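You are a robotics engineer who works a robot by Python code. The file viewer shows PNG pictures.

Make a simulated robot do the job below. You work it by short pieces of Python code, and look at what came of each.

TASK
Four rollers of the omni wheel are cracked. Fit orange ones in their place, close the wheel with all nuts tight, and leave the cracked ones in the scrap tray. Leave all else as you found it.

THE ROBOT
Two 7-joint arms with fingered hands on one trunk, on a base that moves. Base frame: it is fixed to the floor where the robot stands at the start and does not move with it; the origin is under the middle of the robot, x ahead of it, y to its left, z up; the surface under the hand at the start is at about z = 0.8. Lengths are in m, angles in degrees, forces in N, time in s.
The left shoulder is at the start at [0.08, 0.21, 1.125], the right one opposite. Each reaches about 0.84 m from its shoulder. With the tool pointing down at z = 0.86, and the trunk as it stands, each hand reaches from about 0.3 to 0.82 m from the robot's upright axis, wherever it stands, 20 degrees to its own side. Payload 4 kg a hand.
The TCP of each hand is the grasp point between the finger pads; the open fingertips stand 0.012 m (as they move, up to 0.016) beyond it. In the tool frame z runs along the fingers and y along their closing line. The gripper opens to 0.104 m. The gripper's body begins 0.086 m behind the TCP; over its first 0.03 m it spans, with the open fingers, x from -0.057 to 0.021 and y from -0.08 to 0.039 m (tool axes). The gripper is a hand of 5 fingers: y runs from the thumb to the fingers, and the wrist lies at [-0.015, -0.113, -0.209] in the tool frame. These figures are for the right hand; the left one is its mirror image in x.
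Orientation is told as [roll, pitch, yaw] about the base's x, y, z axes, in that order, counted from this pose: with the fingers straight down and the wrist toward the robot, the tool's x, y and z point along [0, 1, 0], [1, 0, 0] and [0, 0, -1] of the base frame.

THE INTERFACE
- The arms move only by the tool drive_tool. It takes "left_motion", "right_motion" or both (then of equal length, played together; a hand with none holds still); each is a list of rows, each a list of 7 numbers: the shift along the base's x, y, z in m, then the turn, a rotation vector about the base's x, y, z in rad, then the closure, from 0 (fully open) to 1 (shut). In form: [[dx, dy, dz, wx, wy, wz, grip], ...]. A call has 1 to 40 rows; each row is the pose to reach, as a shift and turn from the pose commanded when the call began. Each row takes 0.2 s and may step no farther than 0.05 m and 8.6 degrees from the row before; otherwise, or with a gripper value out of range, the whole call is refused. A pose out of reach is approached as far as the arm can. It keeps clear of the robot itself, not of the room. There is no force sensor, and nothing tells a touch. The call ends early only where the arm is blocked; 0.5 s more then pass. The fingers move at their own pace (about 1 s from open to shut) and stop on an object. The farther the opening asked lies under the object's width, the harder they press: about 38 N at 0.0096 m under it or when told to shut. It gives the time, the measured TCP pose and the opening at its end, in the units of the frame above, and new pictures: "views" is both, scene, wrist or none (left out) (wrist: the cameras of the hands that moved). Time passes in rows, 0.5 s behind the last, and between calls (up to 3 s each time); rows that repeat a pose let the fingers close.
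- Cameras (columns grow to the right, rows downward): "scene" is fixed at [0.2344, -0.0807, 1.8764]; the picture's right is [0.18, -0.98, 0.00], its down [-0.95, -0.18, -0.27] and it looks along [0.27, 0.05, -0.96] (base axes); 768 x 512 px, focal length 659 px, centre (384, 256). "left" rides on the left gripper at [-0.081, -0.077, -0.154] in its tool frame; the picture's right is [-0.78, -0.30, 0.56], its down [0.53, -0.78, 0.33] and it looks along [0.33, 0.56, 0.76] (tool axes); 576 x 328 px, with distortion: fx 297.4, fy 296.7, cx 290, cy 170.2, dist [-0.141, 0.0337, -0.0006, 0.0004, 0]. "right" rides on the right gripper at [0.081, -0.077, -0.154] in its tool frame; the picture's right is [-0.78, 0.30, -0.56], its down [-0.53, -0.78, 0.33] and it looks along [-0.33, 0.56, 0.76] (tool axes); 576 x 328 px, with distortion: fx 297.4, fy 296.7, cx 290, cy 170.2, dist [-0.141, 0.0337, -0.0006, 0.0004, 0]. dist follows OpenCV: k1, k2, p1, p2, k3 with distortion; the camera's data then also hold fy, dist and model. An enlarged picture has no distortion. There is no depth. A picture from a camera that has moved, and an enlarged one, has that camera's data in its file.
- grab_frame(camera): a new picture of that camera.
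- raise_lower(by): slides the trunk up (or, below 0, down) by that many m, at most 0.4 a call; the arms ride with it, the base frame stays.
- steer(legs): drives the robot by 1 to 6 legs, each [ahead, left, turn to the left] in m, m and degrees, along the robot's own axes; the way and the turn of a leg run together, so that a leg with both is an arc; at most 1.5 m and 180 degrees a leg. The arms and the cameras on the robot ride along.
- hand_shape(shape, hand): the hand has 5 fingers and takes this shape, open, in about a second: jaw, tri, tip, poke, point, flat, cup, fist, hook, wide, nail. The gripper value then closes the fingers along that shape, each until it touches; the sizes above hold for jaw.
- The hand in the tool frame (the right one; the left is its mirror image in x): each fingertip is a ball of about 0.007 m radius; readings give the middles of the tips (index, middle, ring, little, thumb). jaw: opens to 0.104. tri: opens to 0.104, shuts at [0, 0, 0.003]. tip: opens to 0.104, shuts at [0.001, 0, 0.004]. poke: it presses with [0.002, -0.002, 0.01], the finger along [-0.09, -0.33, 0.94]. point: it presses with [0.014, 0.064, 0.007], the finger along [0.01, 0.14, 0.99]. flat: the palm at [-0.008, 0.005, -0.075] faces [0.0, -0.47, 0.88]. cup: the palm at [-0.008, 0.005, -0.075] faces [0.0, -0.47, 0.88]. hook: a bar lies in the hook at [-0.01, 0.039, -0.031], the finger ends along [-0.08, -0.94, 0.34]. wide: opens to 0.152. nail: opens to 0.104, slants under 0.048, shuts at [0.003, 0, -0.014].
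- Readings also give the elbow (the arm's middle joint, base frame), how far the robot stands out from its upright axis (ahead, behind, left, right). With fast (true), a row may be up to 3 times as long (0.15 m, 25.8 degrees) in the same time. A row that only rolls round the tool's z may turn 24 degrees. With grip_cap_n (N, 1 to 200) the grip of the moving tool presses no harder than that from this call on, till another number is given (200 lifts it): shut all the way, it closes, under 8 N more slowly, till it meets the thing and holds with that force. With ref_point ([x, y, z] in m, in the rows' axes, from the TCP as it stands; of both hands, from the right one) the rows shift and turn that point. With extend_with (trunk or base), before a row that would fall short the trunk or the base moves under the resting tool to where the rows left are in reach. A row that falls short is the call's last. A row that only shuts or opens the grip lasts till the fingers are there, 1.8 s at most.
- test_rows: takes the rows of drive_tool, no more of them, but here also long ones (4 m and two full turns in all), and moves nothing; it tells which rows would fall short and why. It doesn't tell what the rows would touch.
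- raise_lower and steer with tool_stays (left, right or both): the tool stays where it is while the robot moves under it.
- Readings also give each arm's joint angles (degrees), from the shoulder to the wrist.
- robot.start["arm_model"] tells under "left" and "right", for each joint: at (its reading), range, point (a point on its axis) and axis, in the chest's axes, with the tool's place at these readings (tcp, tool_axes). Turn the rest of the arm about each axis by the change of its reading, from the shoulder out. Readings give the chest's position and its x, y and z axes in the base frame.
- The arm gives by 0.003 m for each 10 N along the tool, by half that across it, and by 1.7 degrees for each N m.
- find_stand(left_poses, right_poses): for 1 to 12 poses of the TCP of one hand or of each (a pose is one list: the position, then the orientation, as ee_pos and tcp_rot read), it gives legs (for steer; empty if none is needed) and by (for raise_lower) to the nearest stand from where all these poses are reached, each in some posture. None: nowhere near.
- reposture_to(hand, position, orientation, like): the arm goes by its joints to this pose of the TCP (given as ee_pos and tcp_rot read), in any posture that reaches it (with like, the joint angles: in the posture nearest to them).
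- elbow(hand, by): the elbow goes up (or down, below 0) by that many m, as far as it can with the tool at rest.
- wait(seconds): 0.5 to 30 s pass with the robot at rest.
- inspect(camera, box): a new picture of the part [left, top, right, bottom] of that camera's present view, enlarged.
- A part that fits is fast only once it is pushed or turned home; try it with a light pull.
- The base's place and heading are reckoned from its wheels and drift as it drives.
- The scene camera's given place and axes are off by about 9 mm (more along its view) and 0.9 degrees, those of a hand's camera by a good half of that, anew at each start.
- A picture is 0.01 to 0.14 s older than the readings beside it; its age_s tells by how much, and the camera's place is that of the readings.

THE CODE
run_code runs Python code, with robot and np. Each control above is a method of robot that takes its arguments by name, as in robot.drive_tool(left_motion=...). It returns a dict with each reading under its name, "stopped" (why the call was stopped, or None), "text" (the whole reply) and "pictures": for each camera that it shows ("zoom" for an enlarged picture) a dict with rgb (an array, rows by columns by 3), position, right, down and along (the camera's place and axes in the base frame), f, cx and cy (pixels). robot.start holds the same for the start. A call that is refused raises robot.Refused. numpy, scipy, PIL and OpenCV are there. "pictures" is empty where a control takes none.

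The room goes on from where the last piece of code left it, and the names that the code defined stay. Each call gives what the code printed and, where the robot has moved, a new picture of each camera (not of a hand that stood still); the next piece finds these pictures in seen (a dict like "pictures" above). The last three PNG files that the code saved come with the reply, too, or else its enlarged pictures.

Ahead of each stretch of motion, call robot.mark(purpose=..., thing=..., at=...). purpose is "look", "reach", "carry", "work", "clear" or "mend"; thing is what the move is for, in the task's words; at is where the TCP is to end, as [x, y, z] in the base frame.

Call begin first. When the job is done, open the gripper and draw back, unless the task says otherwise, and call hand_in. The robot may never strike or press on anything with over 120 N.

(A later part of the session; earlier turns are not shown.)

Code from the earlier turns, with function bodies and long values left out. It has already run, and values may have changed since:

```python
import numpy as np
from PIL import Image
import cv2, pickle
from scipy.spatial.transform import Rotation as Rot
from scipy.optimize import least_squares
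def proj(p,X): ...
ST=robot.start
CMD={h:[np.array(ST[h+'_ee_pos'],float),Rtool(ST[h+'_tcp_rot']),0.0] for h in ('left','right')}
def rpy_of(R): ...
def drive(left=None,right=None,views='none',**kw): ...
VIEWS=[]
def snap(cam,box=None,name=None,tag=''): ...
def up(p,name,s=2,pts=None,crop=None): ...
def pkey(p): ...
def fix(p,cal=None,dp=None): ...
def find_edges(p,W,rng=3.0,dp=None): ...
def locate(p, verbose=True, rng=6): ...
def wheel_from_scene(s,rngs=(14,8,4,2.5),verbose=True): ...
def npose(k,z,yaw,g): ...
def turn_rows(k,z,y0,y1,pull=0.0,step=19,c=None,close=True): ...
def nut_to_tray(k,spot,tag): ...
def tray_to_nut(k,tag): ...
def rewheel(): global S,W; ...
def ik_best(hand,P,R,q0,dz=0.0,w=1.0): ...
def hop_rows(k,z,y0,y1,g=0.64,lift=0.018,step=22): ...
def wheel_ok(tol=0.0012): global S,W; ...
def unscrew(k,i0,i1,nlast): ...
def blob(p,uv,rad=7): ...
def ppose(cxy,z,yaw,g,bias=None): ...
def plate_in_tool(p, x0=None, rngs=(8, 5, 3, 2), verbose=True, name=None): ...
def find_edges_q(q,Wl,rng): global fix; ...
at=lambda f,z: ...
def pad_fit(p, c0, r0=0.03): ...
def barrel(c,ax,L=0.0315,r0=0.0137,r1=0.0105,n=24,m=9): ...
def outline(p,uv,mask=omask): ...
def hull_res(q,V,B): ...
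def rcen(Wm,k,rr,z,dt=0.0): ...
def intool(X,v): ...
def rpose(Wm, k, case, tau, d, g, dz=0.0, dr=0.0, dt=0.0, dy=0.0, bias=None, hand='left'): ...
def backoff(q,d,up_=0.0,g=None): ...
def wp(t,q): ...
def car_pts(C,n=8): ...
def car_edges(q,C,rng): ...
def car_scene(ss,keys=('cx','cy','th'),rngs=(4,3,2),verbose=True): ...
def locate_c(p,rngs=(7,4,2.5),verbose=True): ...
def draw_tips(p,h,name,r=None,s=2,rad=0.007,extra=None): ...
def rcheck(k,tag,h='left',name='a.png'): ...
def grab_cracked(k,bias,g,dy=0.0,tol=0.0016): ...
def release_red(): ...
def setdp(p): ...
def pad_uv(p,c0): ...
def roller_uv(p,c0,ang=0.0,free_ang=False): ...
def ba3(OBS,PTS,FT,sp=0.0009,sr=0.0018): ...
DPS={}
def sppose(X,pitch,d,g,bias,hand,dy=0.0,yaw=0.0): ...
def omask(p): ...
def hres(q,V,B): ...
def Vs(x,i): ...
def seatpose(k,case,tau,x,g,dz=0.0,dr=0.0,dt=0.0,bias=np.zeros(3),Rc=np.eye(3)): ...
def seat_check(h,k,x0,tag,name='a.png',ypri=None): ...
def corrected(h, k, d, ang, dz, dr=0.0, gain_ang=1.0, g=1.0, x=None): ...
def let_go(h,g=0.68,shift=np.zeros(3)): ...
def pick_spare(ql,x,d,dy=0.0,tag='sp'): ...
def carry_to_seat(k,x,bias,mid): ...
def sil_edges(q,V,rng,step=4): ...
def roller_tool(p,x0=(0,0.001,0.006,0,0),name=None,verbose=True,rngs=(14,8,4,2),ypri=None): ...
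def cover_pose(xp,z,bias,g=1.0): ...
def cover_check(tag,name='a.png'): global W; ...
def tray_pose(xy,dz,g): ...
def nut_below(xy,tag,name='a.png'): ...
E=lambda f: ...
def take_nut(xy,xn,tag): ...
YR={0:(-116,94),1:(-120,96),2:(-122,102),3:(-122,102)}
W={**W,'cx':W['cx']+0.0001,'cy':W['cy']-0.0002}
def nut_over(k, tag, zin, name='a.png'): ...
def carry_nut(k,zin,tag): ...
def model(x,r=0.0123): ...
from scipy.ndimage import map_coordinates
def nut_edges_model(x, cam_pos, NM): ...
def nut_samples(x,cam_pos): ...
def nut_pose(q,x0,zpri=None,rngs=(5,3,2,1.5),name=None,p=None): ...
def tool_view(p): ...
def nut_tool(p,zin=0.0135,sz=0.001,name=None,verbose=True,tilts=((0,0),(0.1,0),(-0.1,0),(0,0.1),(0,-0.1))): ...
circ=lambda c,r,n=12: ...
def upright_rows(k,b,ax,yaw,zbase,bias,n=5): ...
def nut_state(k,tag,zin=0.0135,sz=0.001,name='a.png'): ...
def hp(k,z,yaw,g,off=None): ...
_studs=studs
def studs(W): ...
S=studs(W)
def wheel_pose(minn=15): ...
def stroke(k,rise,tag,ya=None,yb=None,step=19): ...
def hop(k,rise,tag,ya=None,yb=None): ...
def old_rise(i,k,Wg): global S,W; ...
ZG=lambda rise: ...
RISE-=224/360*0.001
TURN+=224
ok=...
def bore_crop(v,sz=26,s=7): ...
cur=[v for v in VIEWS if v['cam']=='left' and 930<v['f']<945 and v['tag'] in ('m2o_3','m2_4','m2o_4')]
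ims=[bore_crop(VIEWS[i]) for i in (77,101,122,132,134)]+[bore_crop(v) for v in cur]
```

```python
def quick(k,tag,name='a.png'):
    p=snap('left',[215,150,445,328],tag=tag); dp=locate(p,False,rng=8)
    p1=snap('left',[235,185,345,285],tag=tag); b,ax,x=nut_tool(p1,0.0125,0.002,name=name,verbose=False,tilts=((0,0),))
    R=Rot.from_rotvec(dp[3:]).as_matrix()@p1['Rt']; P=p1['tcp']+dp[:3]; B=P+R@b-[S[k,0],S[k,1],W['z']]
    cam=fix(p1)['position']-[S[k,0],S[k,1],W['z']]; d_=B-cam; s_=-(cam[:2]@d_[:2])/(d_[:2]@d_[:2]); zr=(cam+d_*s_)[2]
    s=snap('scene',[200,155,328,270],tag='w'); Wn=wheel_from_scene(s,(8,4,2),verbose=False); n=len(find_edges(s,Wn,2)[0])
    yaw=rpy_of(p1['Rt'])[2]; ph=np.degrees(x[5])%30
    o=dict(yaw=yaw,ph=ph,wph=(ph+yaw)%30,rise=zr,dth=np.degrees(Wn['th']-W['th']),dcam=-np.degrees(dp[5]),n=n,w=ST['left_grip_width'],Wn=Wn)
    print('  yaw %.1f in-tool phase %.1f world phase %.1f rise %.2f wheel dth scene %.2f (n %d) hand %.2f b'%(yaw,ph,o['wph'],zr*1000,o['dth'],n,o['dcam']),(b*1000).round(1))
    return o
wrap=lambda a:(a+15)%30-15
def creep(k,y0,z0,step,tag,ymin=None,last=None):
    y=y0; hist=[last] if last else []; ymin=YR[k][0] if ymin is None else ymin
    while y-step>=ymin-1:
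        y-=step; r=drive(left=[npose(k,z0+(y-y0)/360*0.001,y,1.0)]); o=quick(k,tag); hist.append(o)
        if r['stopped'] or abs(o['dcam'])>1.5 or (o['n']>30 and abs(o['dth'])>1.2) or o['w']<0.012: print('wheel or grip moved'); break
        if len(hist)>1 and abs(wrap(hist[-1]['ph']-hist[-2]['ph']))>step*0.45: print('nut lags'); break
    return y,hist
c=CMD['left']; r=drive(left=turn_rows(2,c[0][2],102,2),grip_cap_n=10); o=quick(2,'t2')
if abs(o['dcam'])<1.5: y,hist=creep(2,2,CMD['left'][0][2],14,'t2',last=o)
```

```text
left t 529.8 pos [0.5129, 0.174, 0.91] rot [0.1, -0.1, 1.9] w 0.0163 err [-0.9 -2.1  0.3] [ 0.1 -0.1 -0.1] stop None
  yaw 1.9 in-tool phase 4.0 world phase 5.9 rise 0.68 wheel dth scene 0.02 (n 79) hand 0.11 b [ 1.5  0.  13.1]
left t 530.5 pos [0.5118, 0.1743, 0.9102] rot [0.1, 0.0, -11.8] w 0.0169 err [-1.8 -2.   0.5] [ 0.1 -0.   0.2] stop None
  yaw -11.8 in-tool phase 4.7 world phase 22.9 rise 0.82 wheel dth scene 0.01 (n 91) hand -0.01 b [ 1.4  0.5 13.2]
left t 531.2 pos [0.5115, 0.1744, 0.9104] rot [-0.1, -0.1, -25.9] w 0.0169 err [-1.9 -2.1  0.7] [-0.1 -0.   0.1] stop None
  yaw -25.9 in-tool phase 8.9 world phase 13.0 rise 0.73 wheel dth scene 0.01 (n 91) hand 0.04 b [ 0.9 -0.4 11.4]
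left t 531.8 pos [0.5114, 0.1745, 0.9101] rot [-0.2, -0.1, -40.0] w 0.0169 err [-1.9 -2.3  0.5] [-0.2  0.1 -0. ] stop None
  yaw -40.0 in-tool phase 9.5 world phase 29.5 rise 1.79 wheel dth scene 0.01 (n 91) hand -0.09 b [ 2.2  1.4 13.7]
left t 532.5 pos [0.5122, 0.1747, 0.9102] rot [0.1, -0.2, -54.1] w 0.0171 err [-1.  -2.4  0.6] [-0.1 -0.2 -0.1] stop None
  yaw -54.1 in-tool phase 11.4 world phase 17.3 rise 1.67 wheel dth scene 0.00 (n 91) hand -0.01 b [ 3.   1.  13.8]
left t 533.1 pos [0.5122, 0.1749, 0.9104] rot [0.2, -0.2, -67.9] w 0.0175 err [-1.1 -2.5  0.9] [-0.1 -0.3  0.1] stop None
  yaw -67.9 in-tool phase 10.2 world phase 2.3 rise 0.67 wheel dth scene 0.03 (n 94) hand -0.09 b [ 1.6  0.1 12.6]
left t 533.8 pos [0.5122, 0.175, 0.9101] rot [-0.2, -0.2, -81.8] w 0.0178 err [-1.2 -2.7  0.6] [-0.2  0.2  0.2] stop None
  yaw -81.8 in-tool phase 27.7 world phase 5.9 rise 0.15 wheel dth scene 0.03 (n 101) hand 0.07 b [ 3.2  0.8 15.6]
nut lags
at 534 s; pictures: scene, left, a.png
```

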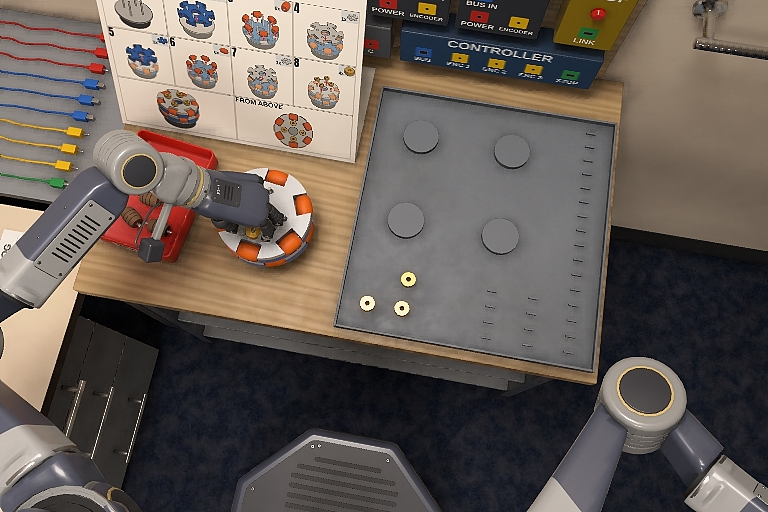

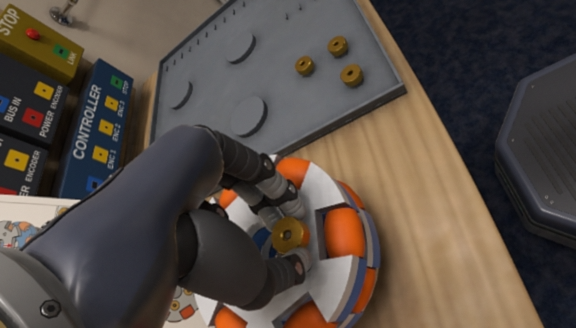

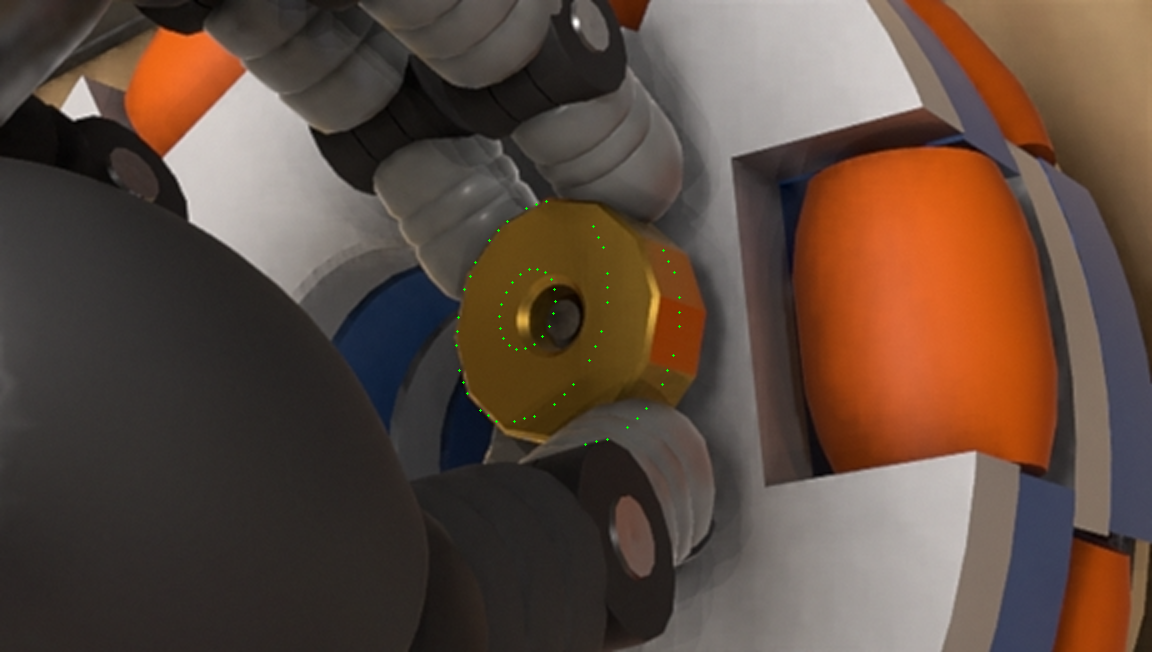

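```python
def nut_on(k,p1,z0=0.0005,name=None,ph0=None):
    q=fix(p1); im=cv2.GaussianBlur(q['rgb'].astype(np.float32),(0,0),0.9); sc=q['f']/938; out=[]
    gx=cv2.Sobel(im,cv2.CV_32F,1,0,ksize=3)/8; gy=cv2.Sobel(im,cv2.CV_32F,0,1,ksize=3)/8
    def score(dx,dy,ph):
        x=np.array([S[k,0]+dx,S[k,1]+dy,W['z']+z0,0,0,ph]); P,D,kind=nut_samples(x,q['position']); uv=proj(q,P+x[:3]); tg=proj(q,P+D*1e-4+x[:3])-uv; tg/=np.linalg.norm(tg,axis=1)[:,None]
        g=np.sqrt(sum((-map_coordinates(gx[...,c],uv.T[::-1],order=1)*tg[:,1]+map_coordinates(gy[...,c],uv.T[::-1],order=1)*tg[:,0])**2 for c in range(3)))
        return np.mean(np.minimum(g,8))
    c=[(score(dx,dy,np.radians(15)),dx,dy) for dx in np.arange(-4,5)*0.0003 for dy in np.arange(-4,5)*0.0003]; _,dx,dy=max(c)
    for ph in (0,10,20):
        x=np.array([S[k,0]+dx,S[k,1]+dy,W['z']+z0,0,0,np.radians(ph)])
        for rg in (2.5,1.5,1.2):
            P,D,kind=nut_samples(x,q['position']); a0=x[5]; uv=proj(q,P+x[:3]); tg=proj(q,P+D*1e-4+x[:3])-uv; tg/=np.linalg.norm(tg,axis=1)[:,None]; n=np.c_[-tg[:,1],tg[:,0]]
            ss=np.arange(-rg,rg+.01,0.2)*sc*1.3; U=uv[:,None]+n[:,None]*ss[None,:,None]
            g=np.sqrt(sum((map_coordinates(gx[...,c],[U[...,1],U[...,0]],order=1)*n[:,:1]+map_coordinates(gy[...,c],[U[...,1],U[...,0]],order=1)*n[:,1:])**2 for c in range(3)))
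            j=g.argmax(1); ok=(j>0)&(j<len(ss)-1)&(g.max(1)>2); pts=U[np.arange(len(j)),j][ok]; w=np.where(kind[ok]==0,1,0.5)
            def res(y):
                Pz=np.where((kind[ok]==2)[:,None],P[ok],(P[ok]@Rot.from_euler('z',y[2]-a0).as_matrix().T))*[1+y[3],1+y[3],1]
                return np.r_[((proj(q,Pz+[y[0],y[1],x[2]])-pts)*n[ok]).sum(1)*w/sc,y[3]/0.01]
            so=least_squares(res,[x[0],x[1],a0,0],loss='soft_l1',f_scale=0.4,x_scale=[.001,.001,.1,.01]); x[0],x[1],x[5]=so.x[:3]
        out.append((np.mean(np.minimum(abs(so.fun),1))-ok.mean()*0.3,x.copy()))
    cost,x=min(out,key=lambda o:o[0]); B=x[:3]-[S[k,0],S[k,1],W['z']]; cam=q['position']-[S[k,0],S[k,1],W['z']]; d_=B-cam; s_=-(cam[:2]@d_[:2])/(d_[:2]@d_[:2])
    if name: up(p1,name,2,proj(q,nut_samples(x,q['position'])[0]+x[:3]))
    return (cam+d_*s_)[2],np.degrees(x[5])%30,cost
for v in VIEWS:
    if v['cam']=='left' and 930<v['f']<945 and v['tag'] in ('m2o_3','m2_4','m2o_4','t2'):
        zr,ph,cost=nut_on(2,v,name='a.png'); yaw=rpy_of(v['Rt'])[2]; print(v['id'],v['tag'],'yaw',round(yaw,1),'rise',round(zr*1000,2),'world phase',round(ph,1),'in tool',round((ph-yaw)%30,1),round(cost,2))
```

```text
74 t2 yaw -99.8 rise 1.16 world phase 0.0 in tool 9.8 0.0
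382 m2o_3 yaw 102.1 rise 1.03 world phase 19.1 in tool 7.0 0.07
384 m2_4 yaw -121.9 rise 0.52 world phase 13.2 in tool 15.1 0.13
387 m2o_4 yaw 102.1 rise 0.36 world phase 10.0 in tool 27.9 0.1
389 t2 yaw 1.9 rise 0.38 world phase 6.7 in tool 4.8 0.1
392 t2 yaw -11.8 rise 0.39 world phase 23.9 in tool 5.7 0.16
395 t2 yaw -25.9 rise 0.44 world phase 1.8 in tool 27.7 0.15
398 t2 yaw -40.0 rise 0.39 world phase 1.5 in tool 11.5 0.12
401 t2 yaw -54.1 rise 0.35 world phase 16.3 in tool 10.4 0.16
404 t2 yaw -67.9 rise 0.32 world phase 3.8 in tool 11.7 0.17
407 t2 yaw -81.8 rise 0.14 world phase 16.5 in tool 8.3 0.22
at 534 s; pictures: a.png
```

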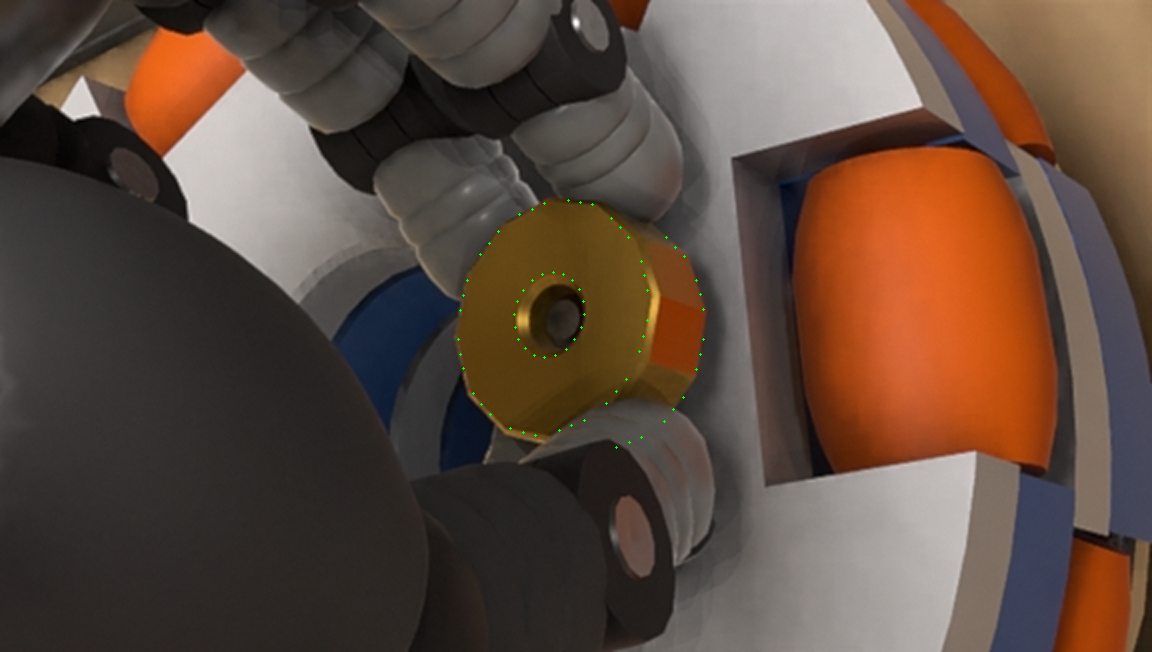

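```python
_nut_on=nut_on
def facet_phase(k,p1,zr):
    q=fix(p1); im=cv2.GaussianBlur(q['rgb'].astype(np.float32),(0,0),1.0); gx=cv2.Sobel(im,cv2.CV_32F,1,0,ksize=3)/8; gy=cv2.Sobel(im,cv2.CV_32F,0,1,ksize=3)/8
    c=np.array([S[k,0],S[k,1],W['z']+zr]); v=q['position']-c; av=np.arctan2(v[1],v[0]); A=av+np.radians(np.arange(-45,45,0.5)); prof=[]
    for a in A:
        P=np.c_[np.full(7,0.0121*np.cos(a)),np.full(7,0.0121*np.sin(a)),np.linspace(0.0058,0.0128,7)]+c; uv=proj(q,P); t=uv[-1]-uv[0]; t/=np.linalg.norm(t)
        g=np.array([(-map_coordinates(gx[...,ch],uv.T[::-1],order=1)*t[1]+map_coordinates(gy[...,ch],uv.T[::-1],order=1)*t[0]) for ch in range(3)]); prof.append(np.linalg.norm(np.median(g,1)))
    prof=np.sqrt(np.array(prof)).reshape(3,60).sum(0); prof=np.convolve(np.r_[prof[-3:],prof,prof[:3]],[1,2,3,4,3,2,1],'valid'); j=prof.argmax()
    return np.degrees(A[j])%30,prof.max()/np.median(prof)
sel=[v for v in VIEWS if v['cam']=='left' and 930<v['f']<945 and v['tag'] in ('m2o_4','t2') and v['id']>300]
for v in sel:
    zr,ph,cost=nut_on(2,v); f_,qq=facet_phase(2,v,zr); yaw=rpy_of(v['Rt'])[2]; print(v['id'],round(yaw,1),'rise',round(zr*1000,2),'world',round(ph,1),round(f_,1),'in tool',round((f_-yaw)%30,1),round(qq,2))
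ims=[cv2.resize(v['rgb'][70:250,200:380],None,fx=2,fy=2,interpolation=cv2.INTER_CUBIC) for v in sel[:8]]
Image.fromarray(np.vstack([np.hstack(ims[:4]),np.hstack(ims[4:8])])).save('a.png')
```

```text
387 102.1 rise 0.36 world 10.0 10.8 in tool 28.7 3.13
389 1.9 rise 0.38 world 6.7 5.1 in tool 3.2 2.3
392 -11.8 rise 0.39 world 23.9 22.3 in tool 4.1 2.12
395 -25.9 rise 0.44 world 1.8 11.8 in tool 7.7 1.92
398 -40.0 rise 0.39 world 1.5 29.4 in tool 9.4 1.93
401 -54.1 rise 0.35 world 16.3 15.4 in tool 9.5 1.97
404 -67.9 rise 0.32 world 3.8 1.7 in tool 9.6 1.87
407 -81.8 rise 0.14 world 16.5 19.7 in tool 11.5 1.68
at 534 s; pictures: a.png
```

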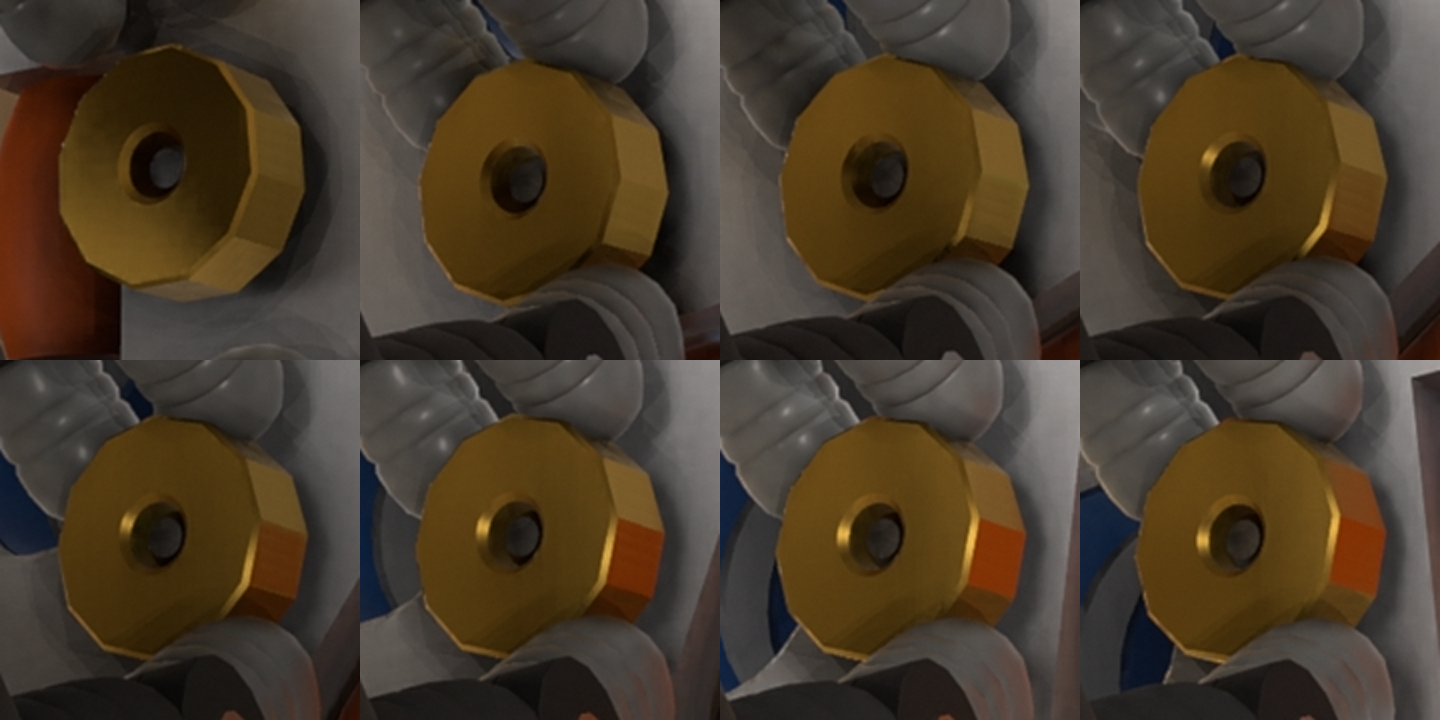

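```python
def quick(k,tag,name='a.png',z0=0.0003):
    p=snap('left',[215,150,445,328],tag=tag); dp=locate(p,False,rng=8)
    p1=snap('left',[235,185,345,285],tag=tag); zr,_,_=nut_on(k,p1,z0,name=name); wph,qq=facet_phase(k,p1,zr)
    s=snap('scene',[200,155,328,270],tag='w'); Wn=wheel_from_scene(s,(8,4,2),verbose=False); n=len(find_edges(s,Wn,2)[0])
    yaw=rpy_of(p1['Rt'])[2]; ph=(wph-yaw)%30
    o=dict(yaw=yaw,ph=ph,wph=wph,rise=zr,dth=np.degrees(Wn['th']-W['th']),dcam=-np.degrees(dp[5]),n=n,w=ST['left_grip_width'],Wn=Wn)
    print('  yaw %.1f in-tool phase %.1f world phase %.1f (q %.1f) rise %.2f wheel dth scene %.2f (n %d) hand %.2f'%(yaw,ph,wph,qq,zr*1000,o['dth'],n,o['dcam']))
    return o
o=quick(2,'t2'); y,hist=creep(2,-82,CMD['left'][0][2],14,'t2',ymin=-124,last=o)
```

```text
yaw -81.8 in-tool phase 11.6 world phase 19.8 (q 1.7) rise 0.17 wheel dth scene 0.03 (n 102) hand 0.07
left t 534.4 pos [0.5123, 0.1752, 0.9101] rot [-0.2, -0.3, -95.8] w 0.0178 err [-1.2 -2.7  0.6] [-0.3  0.2  0.2] stop None
  yaw -95.8 in-tool phase 14.6 world phase 8.8 (q 1.5) rise -0.07 wheel dth scene 0.02 (n 100) hand -0.25
left t 534.9 pos [0.5122, 0.1747, 0.9103] rot [-0.1, -0.3, -109.7] w 0.0163 err [-1.6 -3.4  0.9] [-0.2  0.2  0.3] stop None
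  yaw -109.7 in-tool phase 15.8 world phase 26.1 (q 1.7) rise -0.19 wheel dth scene 0.03 (n 98) hand -0.03
left t 535.5 pos [0.5124, 0.1751, 0.9105] rot [0.0, -0.4, -123.9] w 0.0163 err [-1.6 -3.2  1.1] [-0.3  0.2  0.1] stop None
  yaw -123.9 in-tool phase 17.6 world phase 13.7 (q 2.2) rise -0.39 wheel dth scene 0.02 (n 92) hand 0.03
at 535 s; pictures: scene, left, a.png
```

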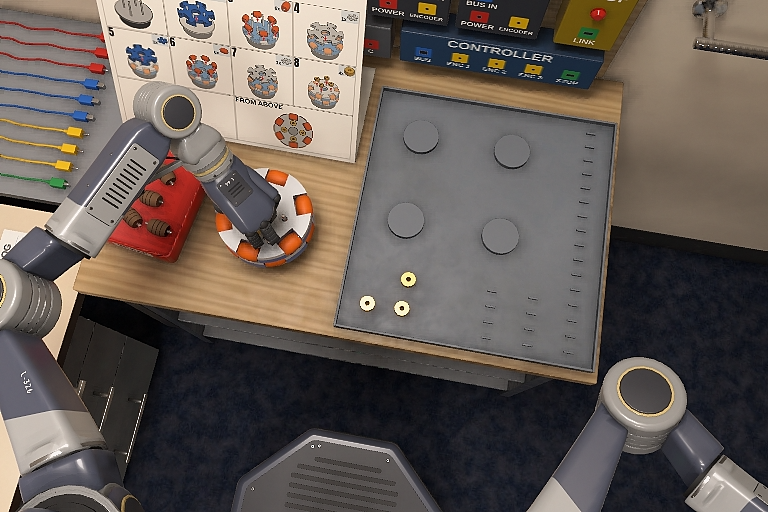

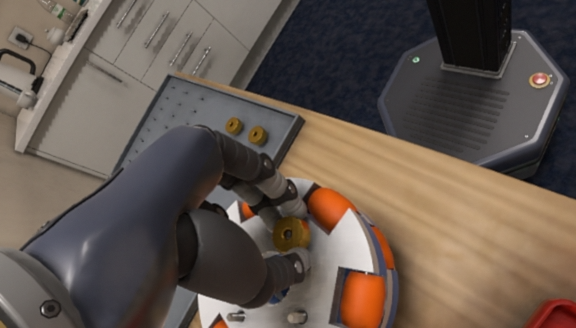

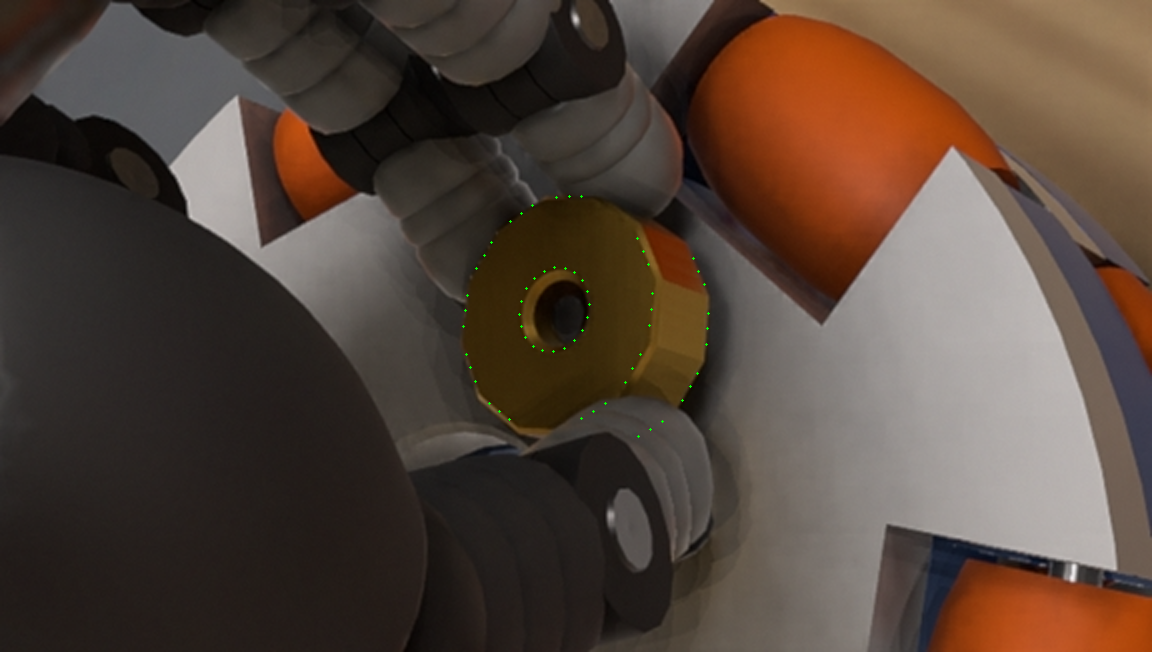

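```python
TURN+=226
r=drive(left=hop_rows(2,ZG(0.0),-124,20)); o=quick(2,'t2o'); Image.fromarray(np.hstack([bore_crop(VIEWS[-2]),bore_crop(VIEWS[77])])).save('b.png')
c=CMD['left']; r=drive(left=[[c[0],c[1],1.0]],grip_cap_n=10); o=quick(2,'t2b')
y,hist=creep(2,20,c[0][2],14,'t2b',ymin=-122,last=o)
```

```text
left t 539.3 pos [0.5124, 0.1752, 0.9108] rot [0.0, 0.1, 19.7] w 0.0384 err [-1.7 -0.8  1.5] [-0.   0.1 -0.3] stop None
  yaw 19.7 in-tool phase 24.8 world phase 14.5 (q 3.7) rise 0.99 wheel dth scene -0.01 (n 72) hand 0.02
left t 540.8 pos [0.5124, 0.1751, 0.9106] rot [0.0, 0.1, 19.7] w 0.0165 err [-1.7 -0.9  1.3] [-0.   0.1 -0.3] stop None
  yaw 19.7 in-tool phase 25.2 world phase 14.9 (q 1.9) rise 1.07 wheel dth scene -0.00 (n 73) hand 0.06
left t 541.5 pos [0.5128, 0.1751, 0.9092] rot [0.3, 0.1, 5.9] w 0.0166 err [-1.1 -1.  -0.1] [ 0.3  0.1 -0.1] stop None
  yaw 5.9 in-tool phase 7.0 world phase 12.9 (q 2.5) rise 0.96 wheel dth scene -0.01 (n 80) hand -0.01
nut lags
at 542 s; pictures: scene, left, b.png, a.png
```

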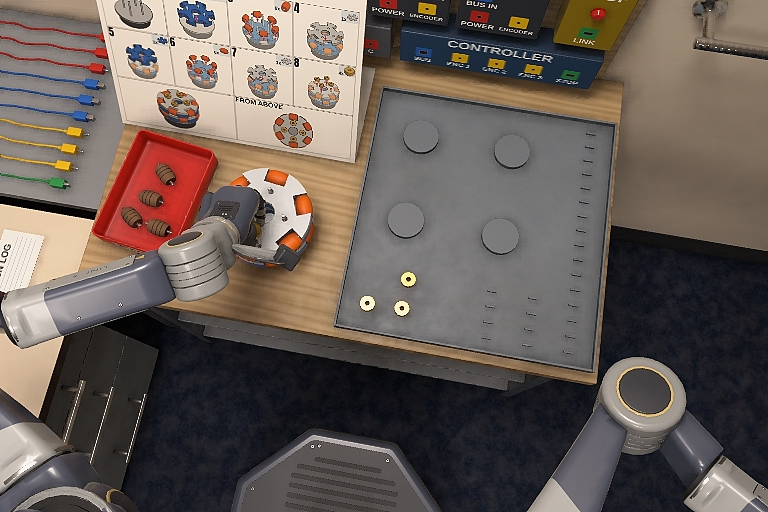

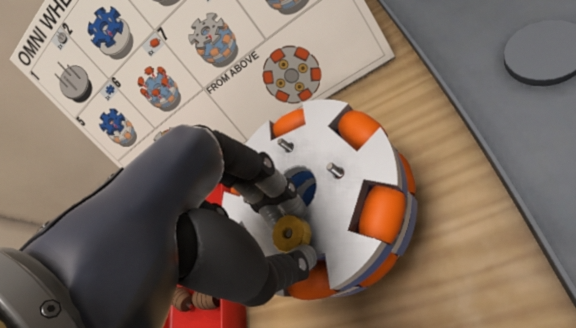

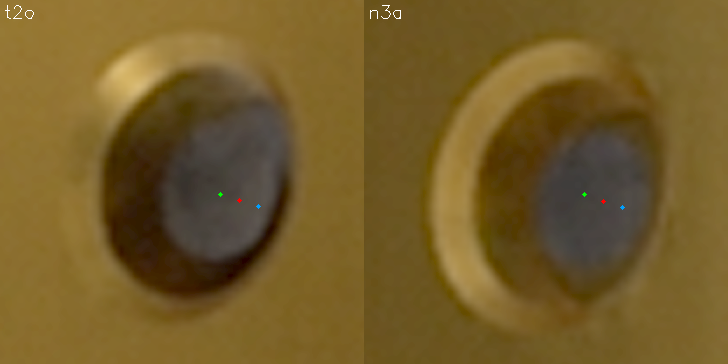

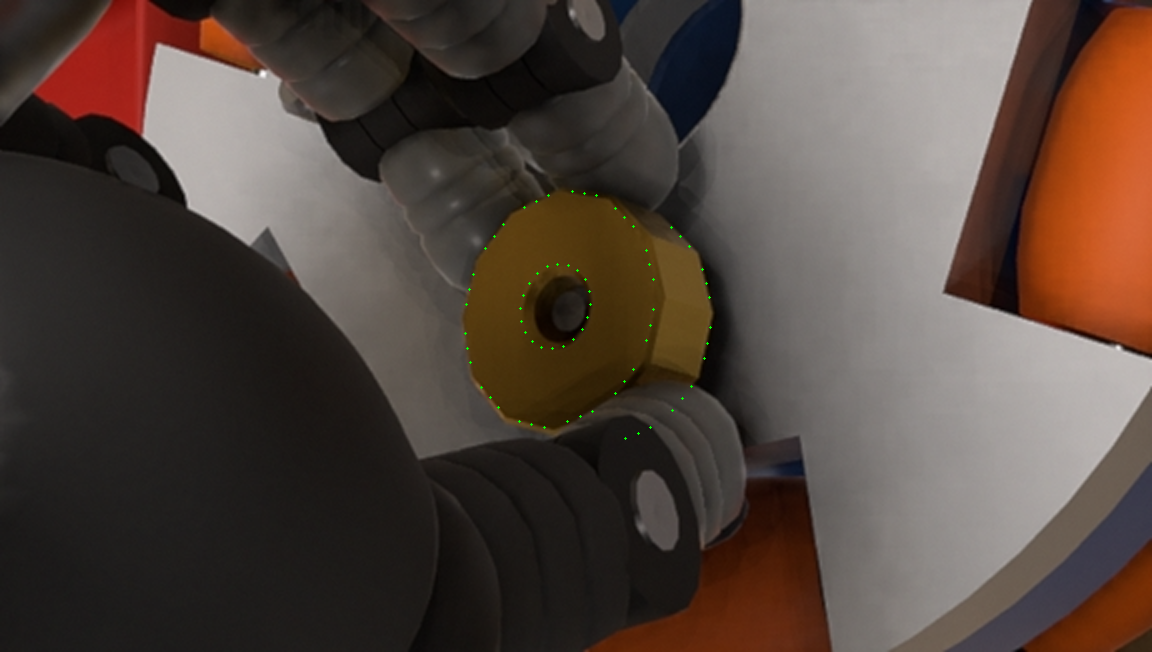

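```python
z0=CMD['left'][0][2]; y=6
for i in range(3):
    y-=10; r=drive(left=[npose(2,z0,y,1.0)]); o=quick(2,'t2c'); print('   tips',np.round(np.array(r['left_fingertips'])[[0,1,4]]*1000,1).tolist())
    if r['stopped'] or abs(o['dth'])>1.0 or o['w']<0.012: break
```

```text
left t 542.2 pos [0.5126, 0.1749, 0.9093] rot [0.1, -0.1, -4.0] w 0.0161 err [-1.1 -1.3 -0. ] [ 0.1 -0.1  0. ] stop None
  yaw -4.0 in-tool phase 13.6 world phase 9.6 (q 1.8) rise 1.02 wheel dth scene 0.03 (n 89) hand 0.01
   tips [[-9.1, 14.0, 3.7], [10.1, 13.6, 3.1], [-2.7, -17.9, 2.7]]
left t 542.8 pos [0.5125, 0.1753, 0.9095] rot [0.2, 0.1, -13.8] w 0.0159 err [-1.  -1.   0.2] [0.2 0.  0.2] stop None
  yaw -13.8 in-tool phase 15.7 world phase 1.9 (q 1.8) rise 1.02 wheel dth scene 0.05 (n 93) hand -0.04
   tips [[-9.2, 14.5, 3.8], [10.1, 13.6, 3.1], [-1.6, -17.3, 3.7]]
left t 543.5 pos [0.5124, 0.1752, 0.9097] rot [0.1, -0.3, -23.7] w 0.0155 err [-1.  -1.3  0.4] [-0.  -0.3  0.3] stop None
  yaw -23.7 in-tool phase 14.8 world phase 21.1 (q 2.5) rise 0.94 wheel dth scene 0.08 (n 91) hand -0.02
   tips [[-9.2, 14.5, 3.8], [8.4, 15.2, 3.9], [0.9, -16.0, 3.1]]
at 543 s; pictures: scene, left, a.png
```

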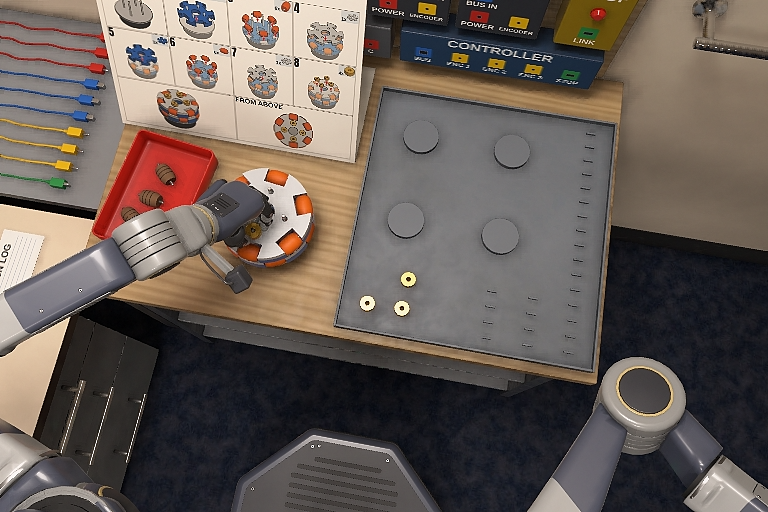

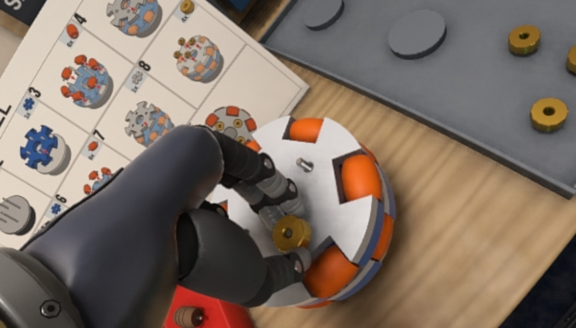

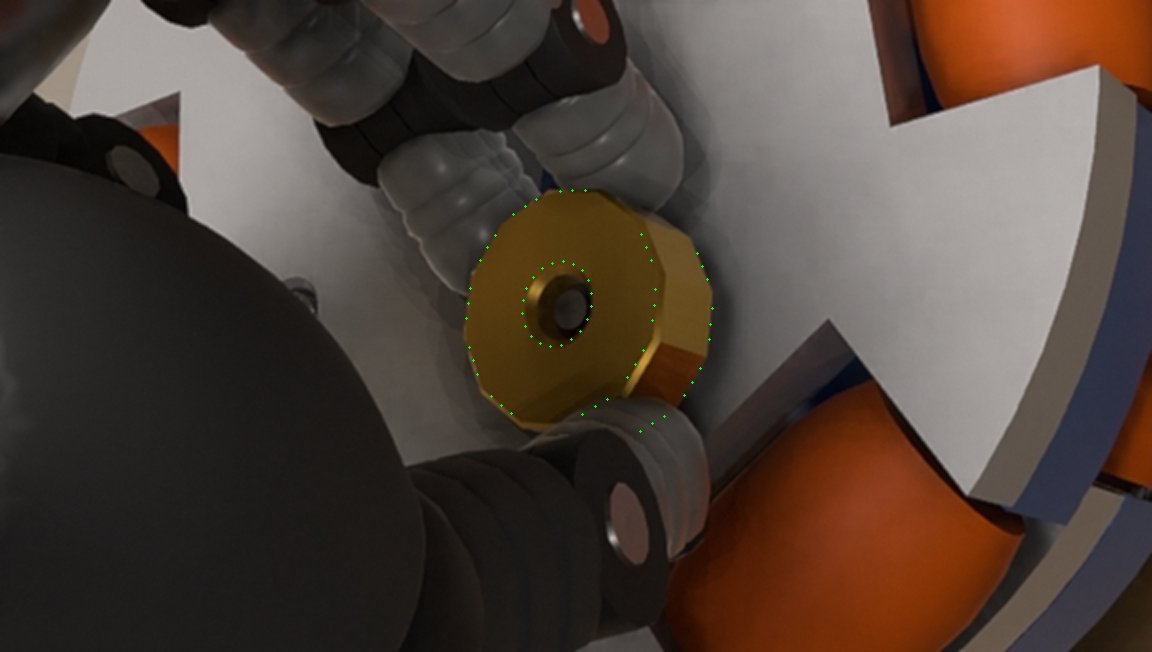

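```python
def creep(k,y0,step,tag,ymin=None,last=None,maxlag=12):
    y=y0; z0=CMD['left'][0][2]; prev=last; lag=0; ymin=YR[k][0] if ymin is None else ymin
    while y-step>=ymin-3:
        y-=step; r=drive(left=[npose(k,z0+(y-y0)/360*0.0007,y,1.0)]); o=quick(k,tag); tp=np.array(r['left_fingertips'])*1000
        d_=(o['ph']-prev['ph']+8)%30-8; lag=max(0,lag+d_-1.5); prev=o; print('   lag',round(d_,1),'sum',round(lag,1),'thumb x',round(tp[4,0],1),'fingers x',round((tp[0,0]+tp[1,0])/2,1))
        if r['stopped'] or abs(o['dcam'])>1.5 or (o['n']>30 and abs(o['dth'])>1.0) or o['w']<0.012: print('wheel or grip moved'); return y,o,'moved'
        if lag>maxlag: print('nut lags'); return y,o,'lags'
    return y,o,'end'
y,o,why=creep(2,-24,14,'t2d',last=o)
```

```text
left t 544.6 pos [0.5123, 0.1752, 0.9095] rot [0.1, -0.1, -37.6] w 0.0155 err [-1.  -1.6  0.2] [ 0.  -0.1  0.4] stop None
  yaw -37.6 in-tool phase 15.4 world phase 7.8 (q 2.7) rise 0.73 wheel dth scene 0.12 (n 92) hand 0.12
   lag 0.6 sum 0 thumb x 0.9 fingers x -0.4
left t 545.3 pos [0.5123, 0.1746, 0.9098] rot [-0.1, -0.4, -51.8] w 0.0155 err [-0.9 -2.5  0.6] [-0.4 -0.2  0.2] stop None
  yaw -51.8 in-tool phase 15.8 world phase 24.0 (q 2.6) rise 0.46 wheel dth scene 0.17 (n 92) hand 0.21
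   lag 0.4 sum 0 thumb x 0.9 fingers x -0.4
left t 546.1 pos [0.5125, 0.1741, 0.9098] rot [0.0, -0.3, -65.8] w 0.0173 err [-0.8 -3.3  0.6] [-0.3 -0.1  0.2] stop None
  yaw -65.8 in-tool phase 20.2 world phase 14.4 (q 2.4) rise 0.16 wheel dth scene 0.22 (n 94) hand 0.18
   lag 4.4 sum 2.9 thumb x -0.5 fingers x -0.1
left t 546.7 pos [0.5095, 0.1737, 0.9105] rot [0.0, -0.3, -80.0] w 0.0173 err [-3.9 -4.   1.3] [-0.3 -0.1  0. ] stop None
  yaw -80.0 in-tool phase 1.3 world phase 11.3 (q 2.2) rise -0.12 wheel dth scene 0.25 (n 100) hand 0.12
   lag 11.1 sum 12.5 thumb x -0.6 fingers x 0.0
nut lags
at 547 s; pictures: scene, left, a.png
```

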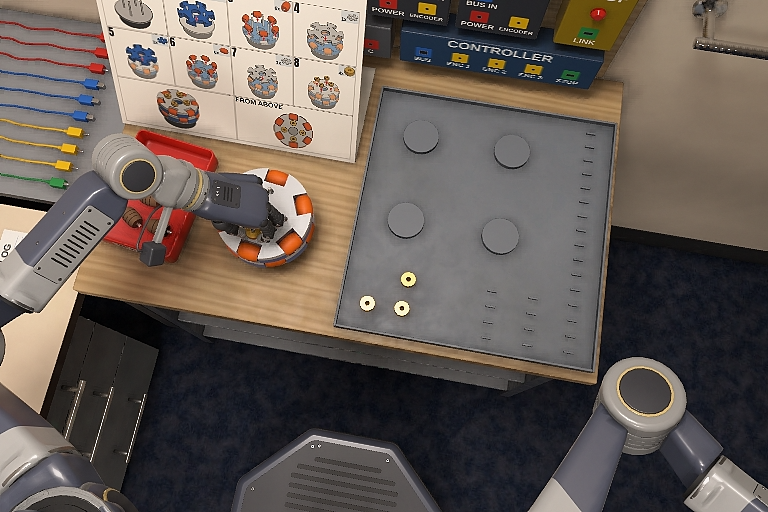

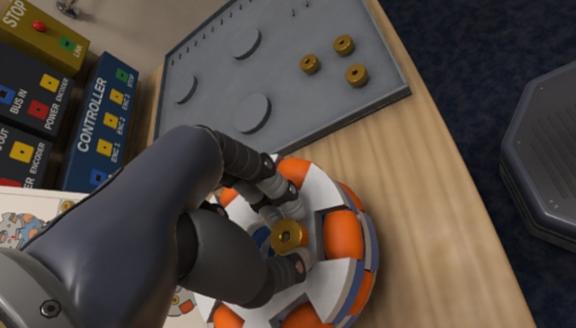

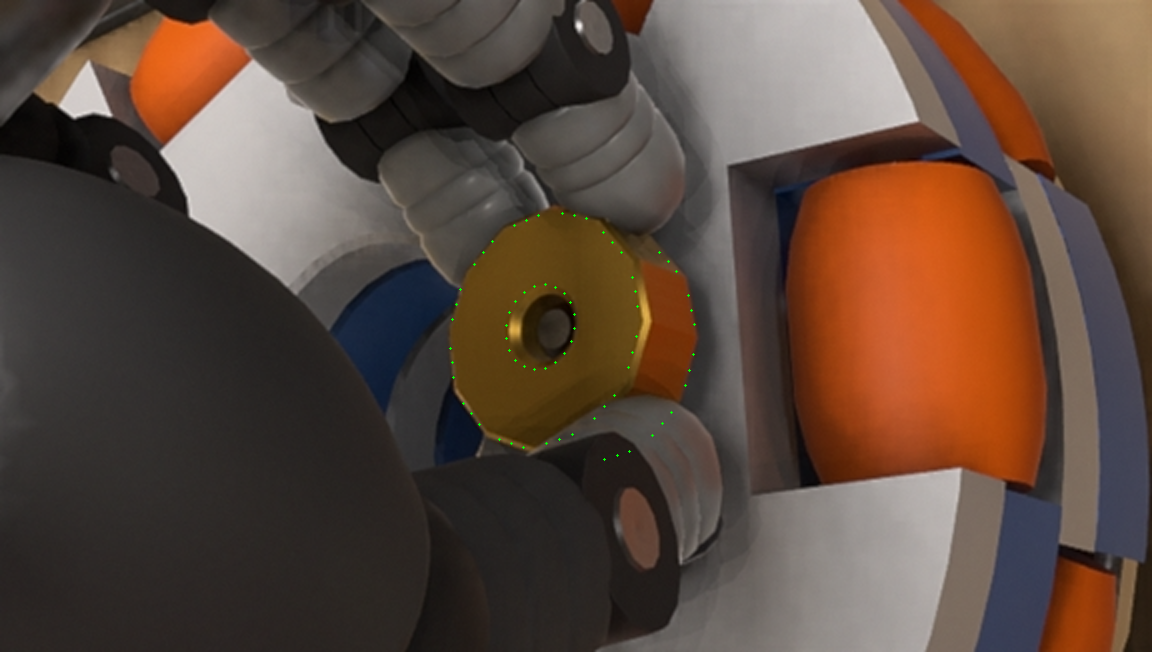

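```python
z0=CMD['left'][0][2]; y=-80
for i in range(3):
    y-=9; r=drive(left=[npose(2,z0,y,1.0)]); o=quick(2,'t2e'); print('   tips',np.round(np.array(r['left_fingertips'])[[0,1,4]]*1000,1).tolist(),round(o['Wn']['cx'],4),round(o['Wn']['cy'],4))
    if r['stopped'] or abs(o['dth'])>1.0 or o['w']<0.012: break
```

```text
left t 547.4 pos [0.5124, 0.1751, 0.9113] rot [-0.2, -0.3, -88.8] w 0.0177 err [-1.  -2.7  2.1] [-0.3  0.2  0.2] stop None
  yaw -88.8 in-tool phase 11.0 world phase 12.2 (q 1.7) rise -0.40 wheel dth scene 0.25 (n 104) hand 0.04
   tips [[-9.2, 14.4, 4.5], [9.1, 15.3, 4.3], [0.2, -17.5, 2.9]] 0.548 0.1702
left t 548.0 pos [0.5126, 0.1755, 0.9096] rot [-0.1, -0.2, -97.7] w 0.0175 err [-1.  -2.5  0.4] [-0.2  0.1  0.3] stop None
  yaw -97.7 in-tool phase 19.9 world phase 12.2 (q 2.4) rise -0.60 wheel dth scene 0.26 (n 101) hand 0.15
   tips [[-9.2, 14.4, 4.5], [9.2, 13.5, 4.0], [-1.2, -17.5, 3.0]] 0.548 0.1702
left t 549.4 pos [0.5106, 0.1755, 0.9114] rot [-0.1, -0.3, -106.9] w 0.0175 err [-3.1 -2.6  2.2] [-0.3  0.2  0.1] stop None
  yaw -106.9 in-tool phase 27.4 world phase 10.5 (q 2.2) rise -0.80 wheel dth scene 0.29 (n 98) hand 0.00
   tips [[-9.2, 14.4, 4.5], [8.9, 15.4, 3.6], [-0.8, -16.9, 3.2]] 0.548 0.1702
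at 549 s; pictures: scene, left, a.png
```

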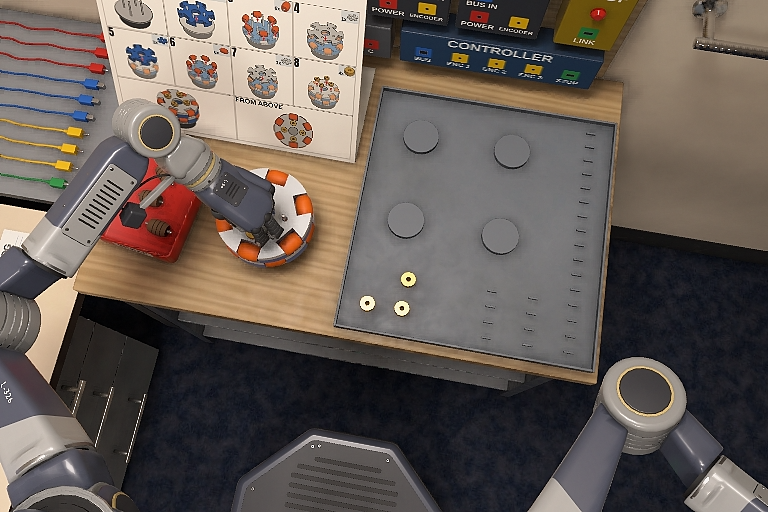

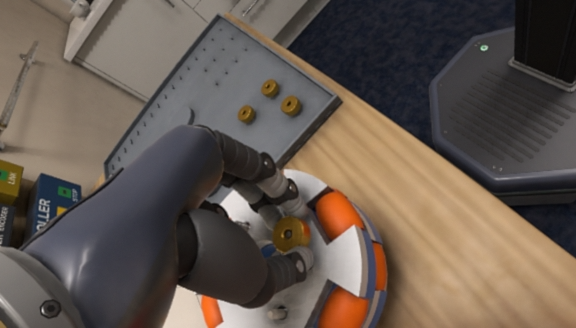

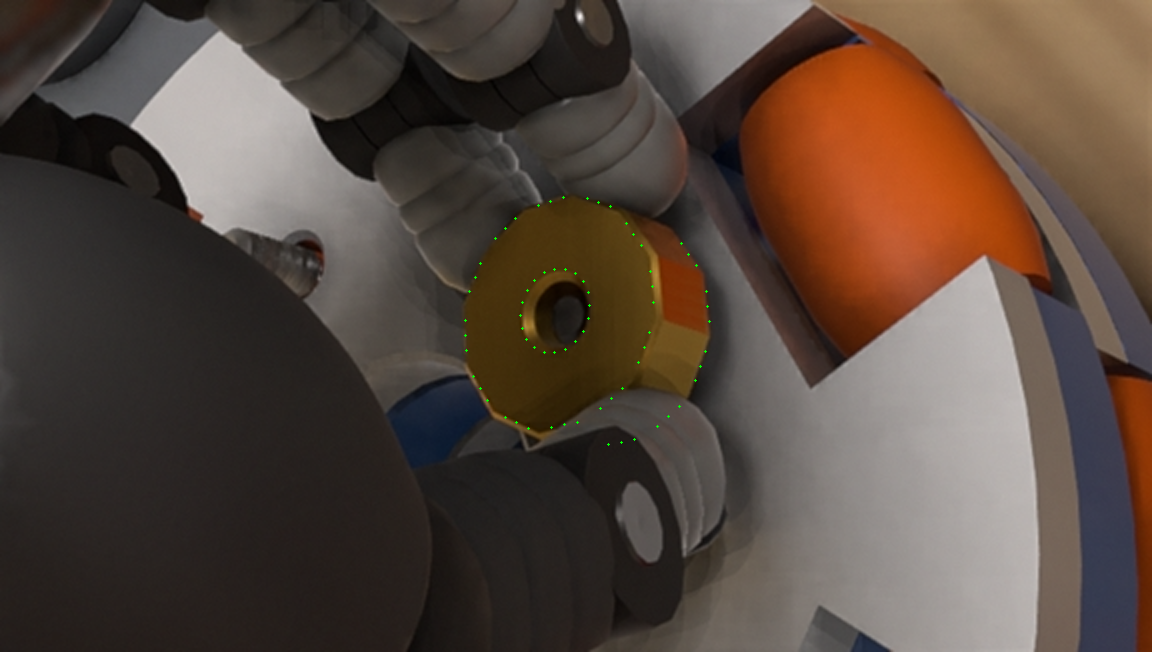

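```python
z0=CMD['left'][0][2]-0.0008; y=-107
r=drive(left=[npose(2,z0,y,1.0)],grip_cap_n=18); o=quick(2,'t2f'); print('   tips',np.round(np.array(r['left_fingertips'])[[0,1,4]]*1000,1).tolist(),round(o['Wn']['cx'],4),round(o['Wn']['cy'],4))
for i in range(3):
    y-=8; r=drive(left=[npose(2,z0,y,1.0)]); o=quick(2,'t2f'); print('   tips',np.round(np.array(r['left_fingertips'])[[0,1,4]]*1000,1).tolist(),round(o['Wn']['cx'],4),round(o['Wn']['cy'],4),r['left_joint angles'])
    if r['stopped'] or abs(o['dth'])>1.3 or o['w']<0.012: break
```

```text
left t 550.0 pos [0.5121, 0.1768, 0.9104] rot [-0.1, -0.3, -106.9] w 0.0172 err [-1.6 -1.3  2. ] [-0.3  0.2  0.1] stop None
  yaw -106.9 in-tool phase 27.5 world phase 10.6 (q 2.5) rise -0.86 wheel dth scene 0.29 (n 97) hand -0.00
   tips [[-10.1, 12.7, 3.3], [8.9, 15.7, 4.2], [-1.5, -16.1, 1.5]] 0.548 0.1702
left t 550.6 pos [0.5124, 0.1771, 0.9103] rot [0.0, -0.3, -114.7] w 0.0166 err [-1.4 -1.1  1.9] [-0.3  0.1  0.3] stop None
  yaw -114.7 in-tool phase 3.6 world phase 8.9 (q 2.5) rise -0.98 wheel dth scene 0.29 (n 95) hand 0.02
   tips [[-10.1, 12.7, 3.3], [8.9, 15.7, 4.2], [-2.5, -15.0, 1.6]] 0.548 0.1702 [38.1, 83.8, -80.4, 61.8, 117.4, -95.3, -88.4]
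left t 551.1 pos [0.5118, 0.1771, 0.9097] rot [0.0, -0.4, -122.4] w 0.0163 err [-2.2 -1.2  1.3] [-0.3  0.2  0.6] stop None
  yaw -122.4 in-tool phase 5.5 world phase 3.1 (q 2.3) rise -1.09 wheel dth scene 0.30 (n 91) hand 0.06
   tips [[-10.1, 12.7, 3.3], [8.9, 15.7, 4.2], [-2.5, -15.0, 1.6]] 0.548 0.1702 [34.8, 84.1, -80.1, 57.5, 117.1, -100.3, -95.5]
left t 551.7 pos [0.5125, 0.1756, 0.9109] rot [-0.1, -0.4, -130.4] w 0.0155 err [-1.7 -2.7  2.5] [-0.2  0.3  0.6] stop None
  yaw -130.4 in-tool phase 11.3 world phase 0.9 (q 2.2) rise -1.36 wheel dth scene 0.28 (n 95) hand 0.37
   tips [[-9.7, 14.2, 3.7], [7.3, 15.3, 4.3], [2.5, -16.1, 1.8]] 0.548 0.1702 [31.2, 84.6, -80.2, 53.3, 116.2, -105.2, -102.7]
at 552 s; pictures: scene, left, a.png
```

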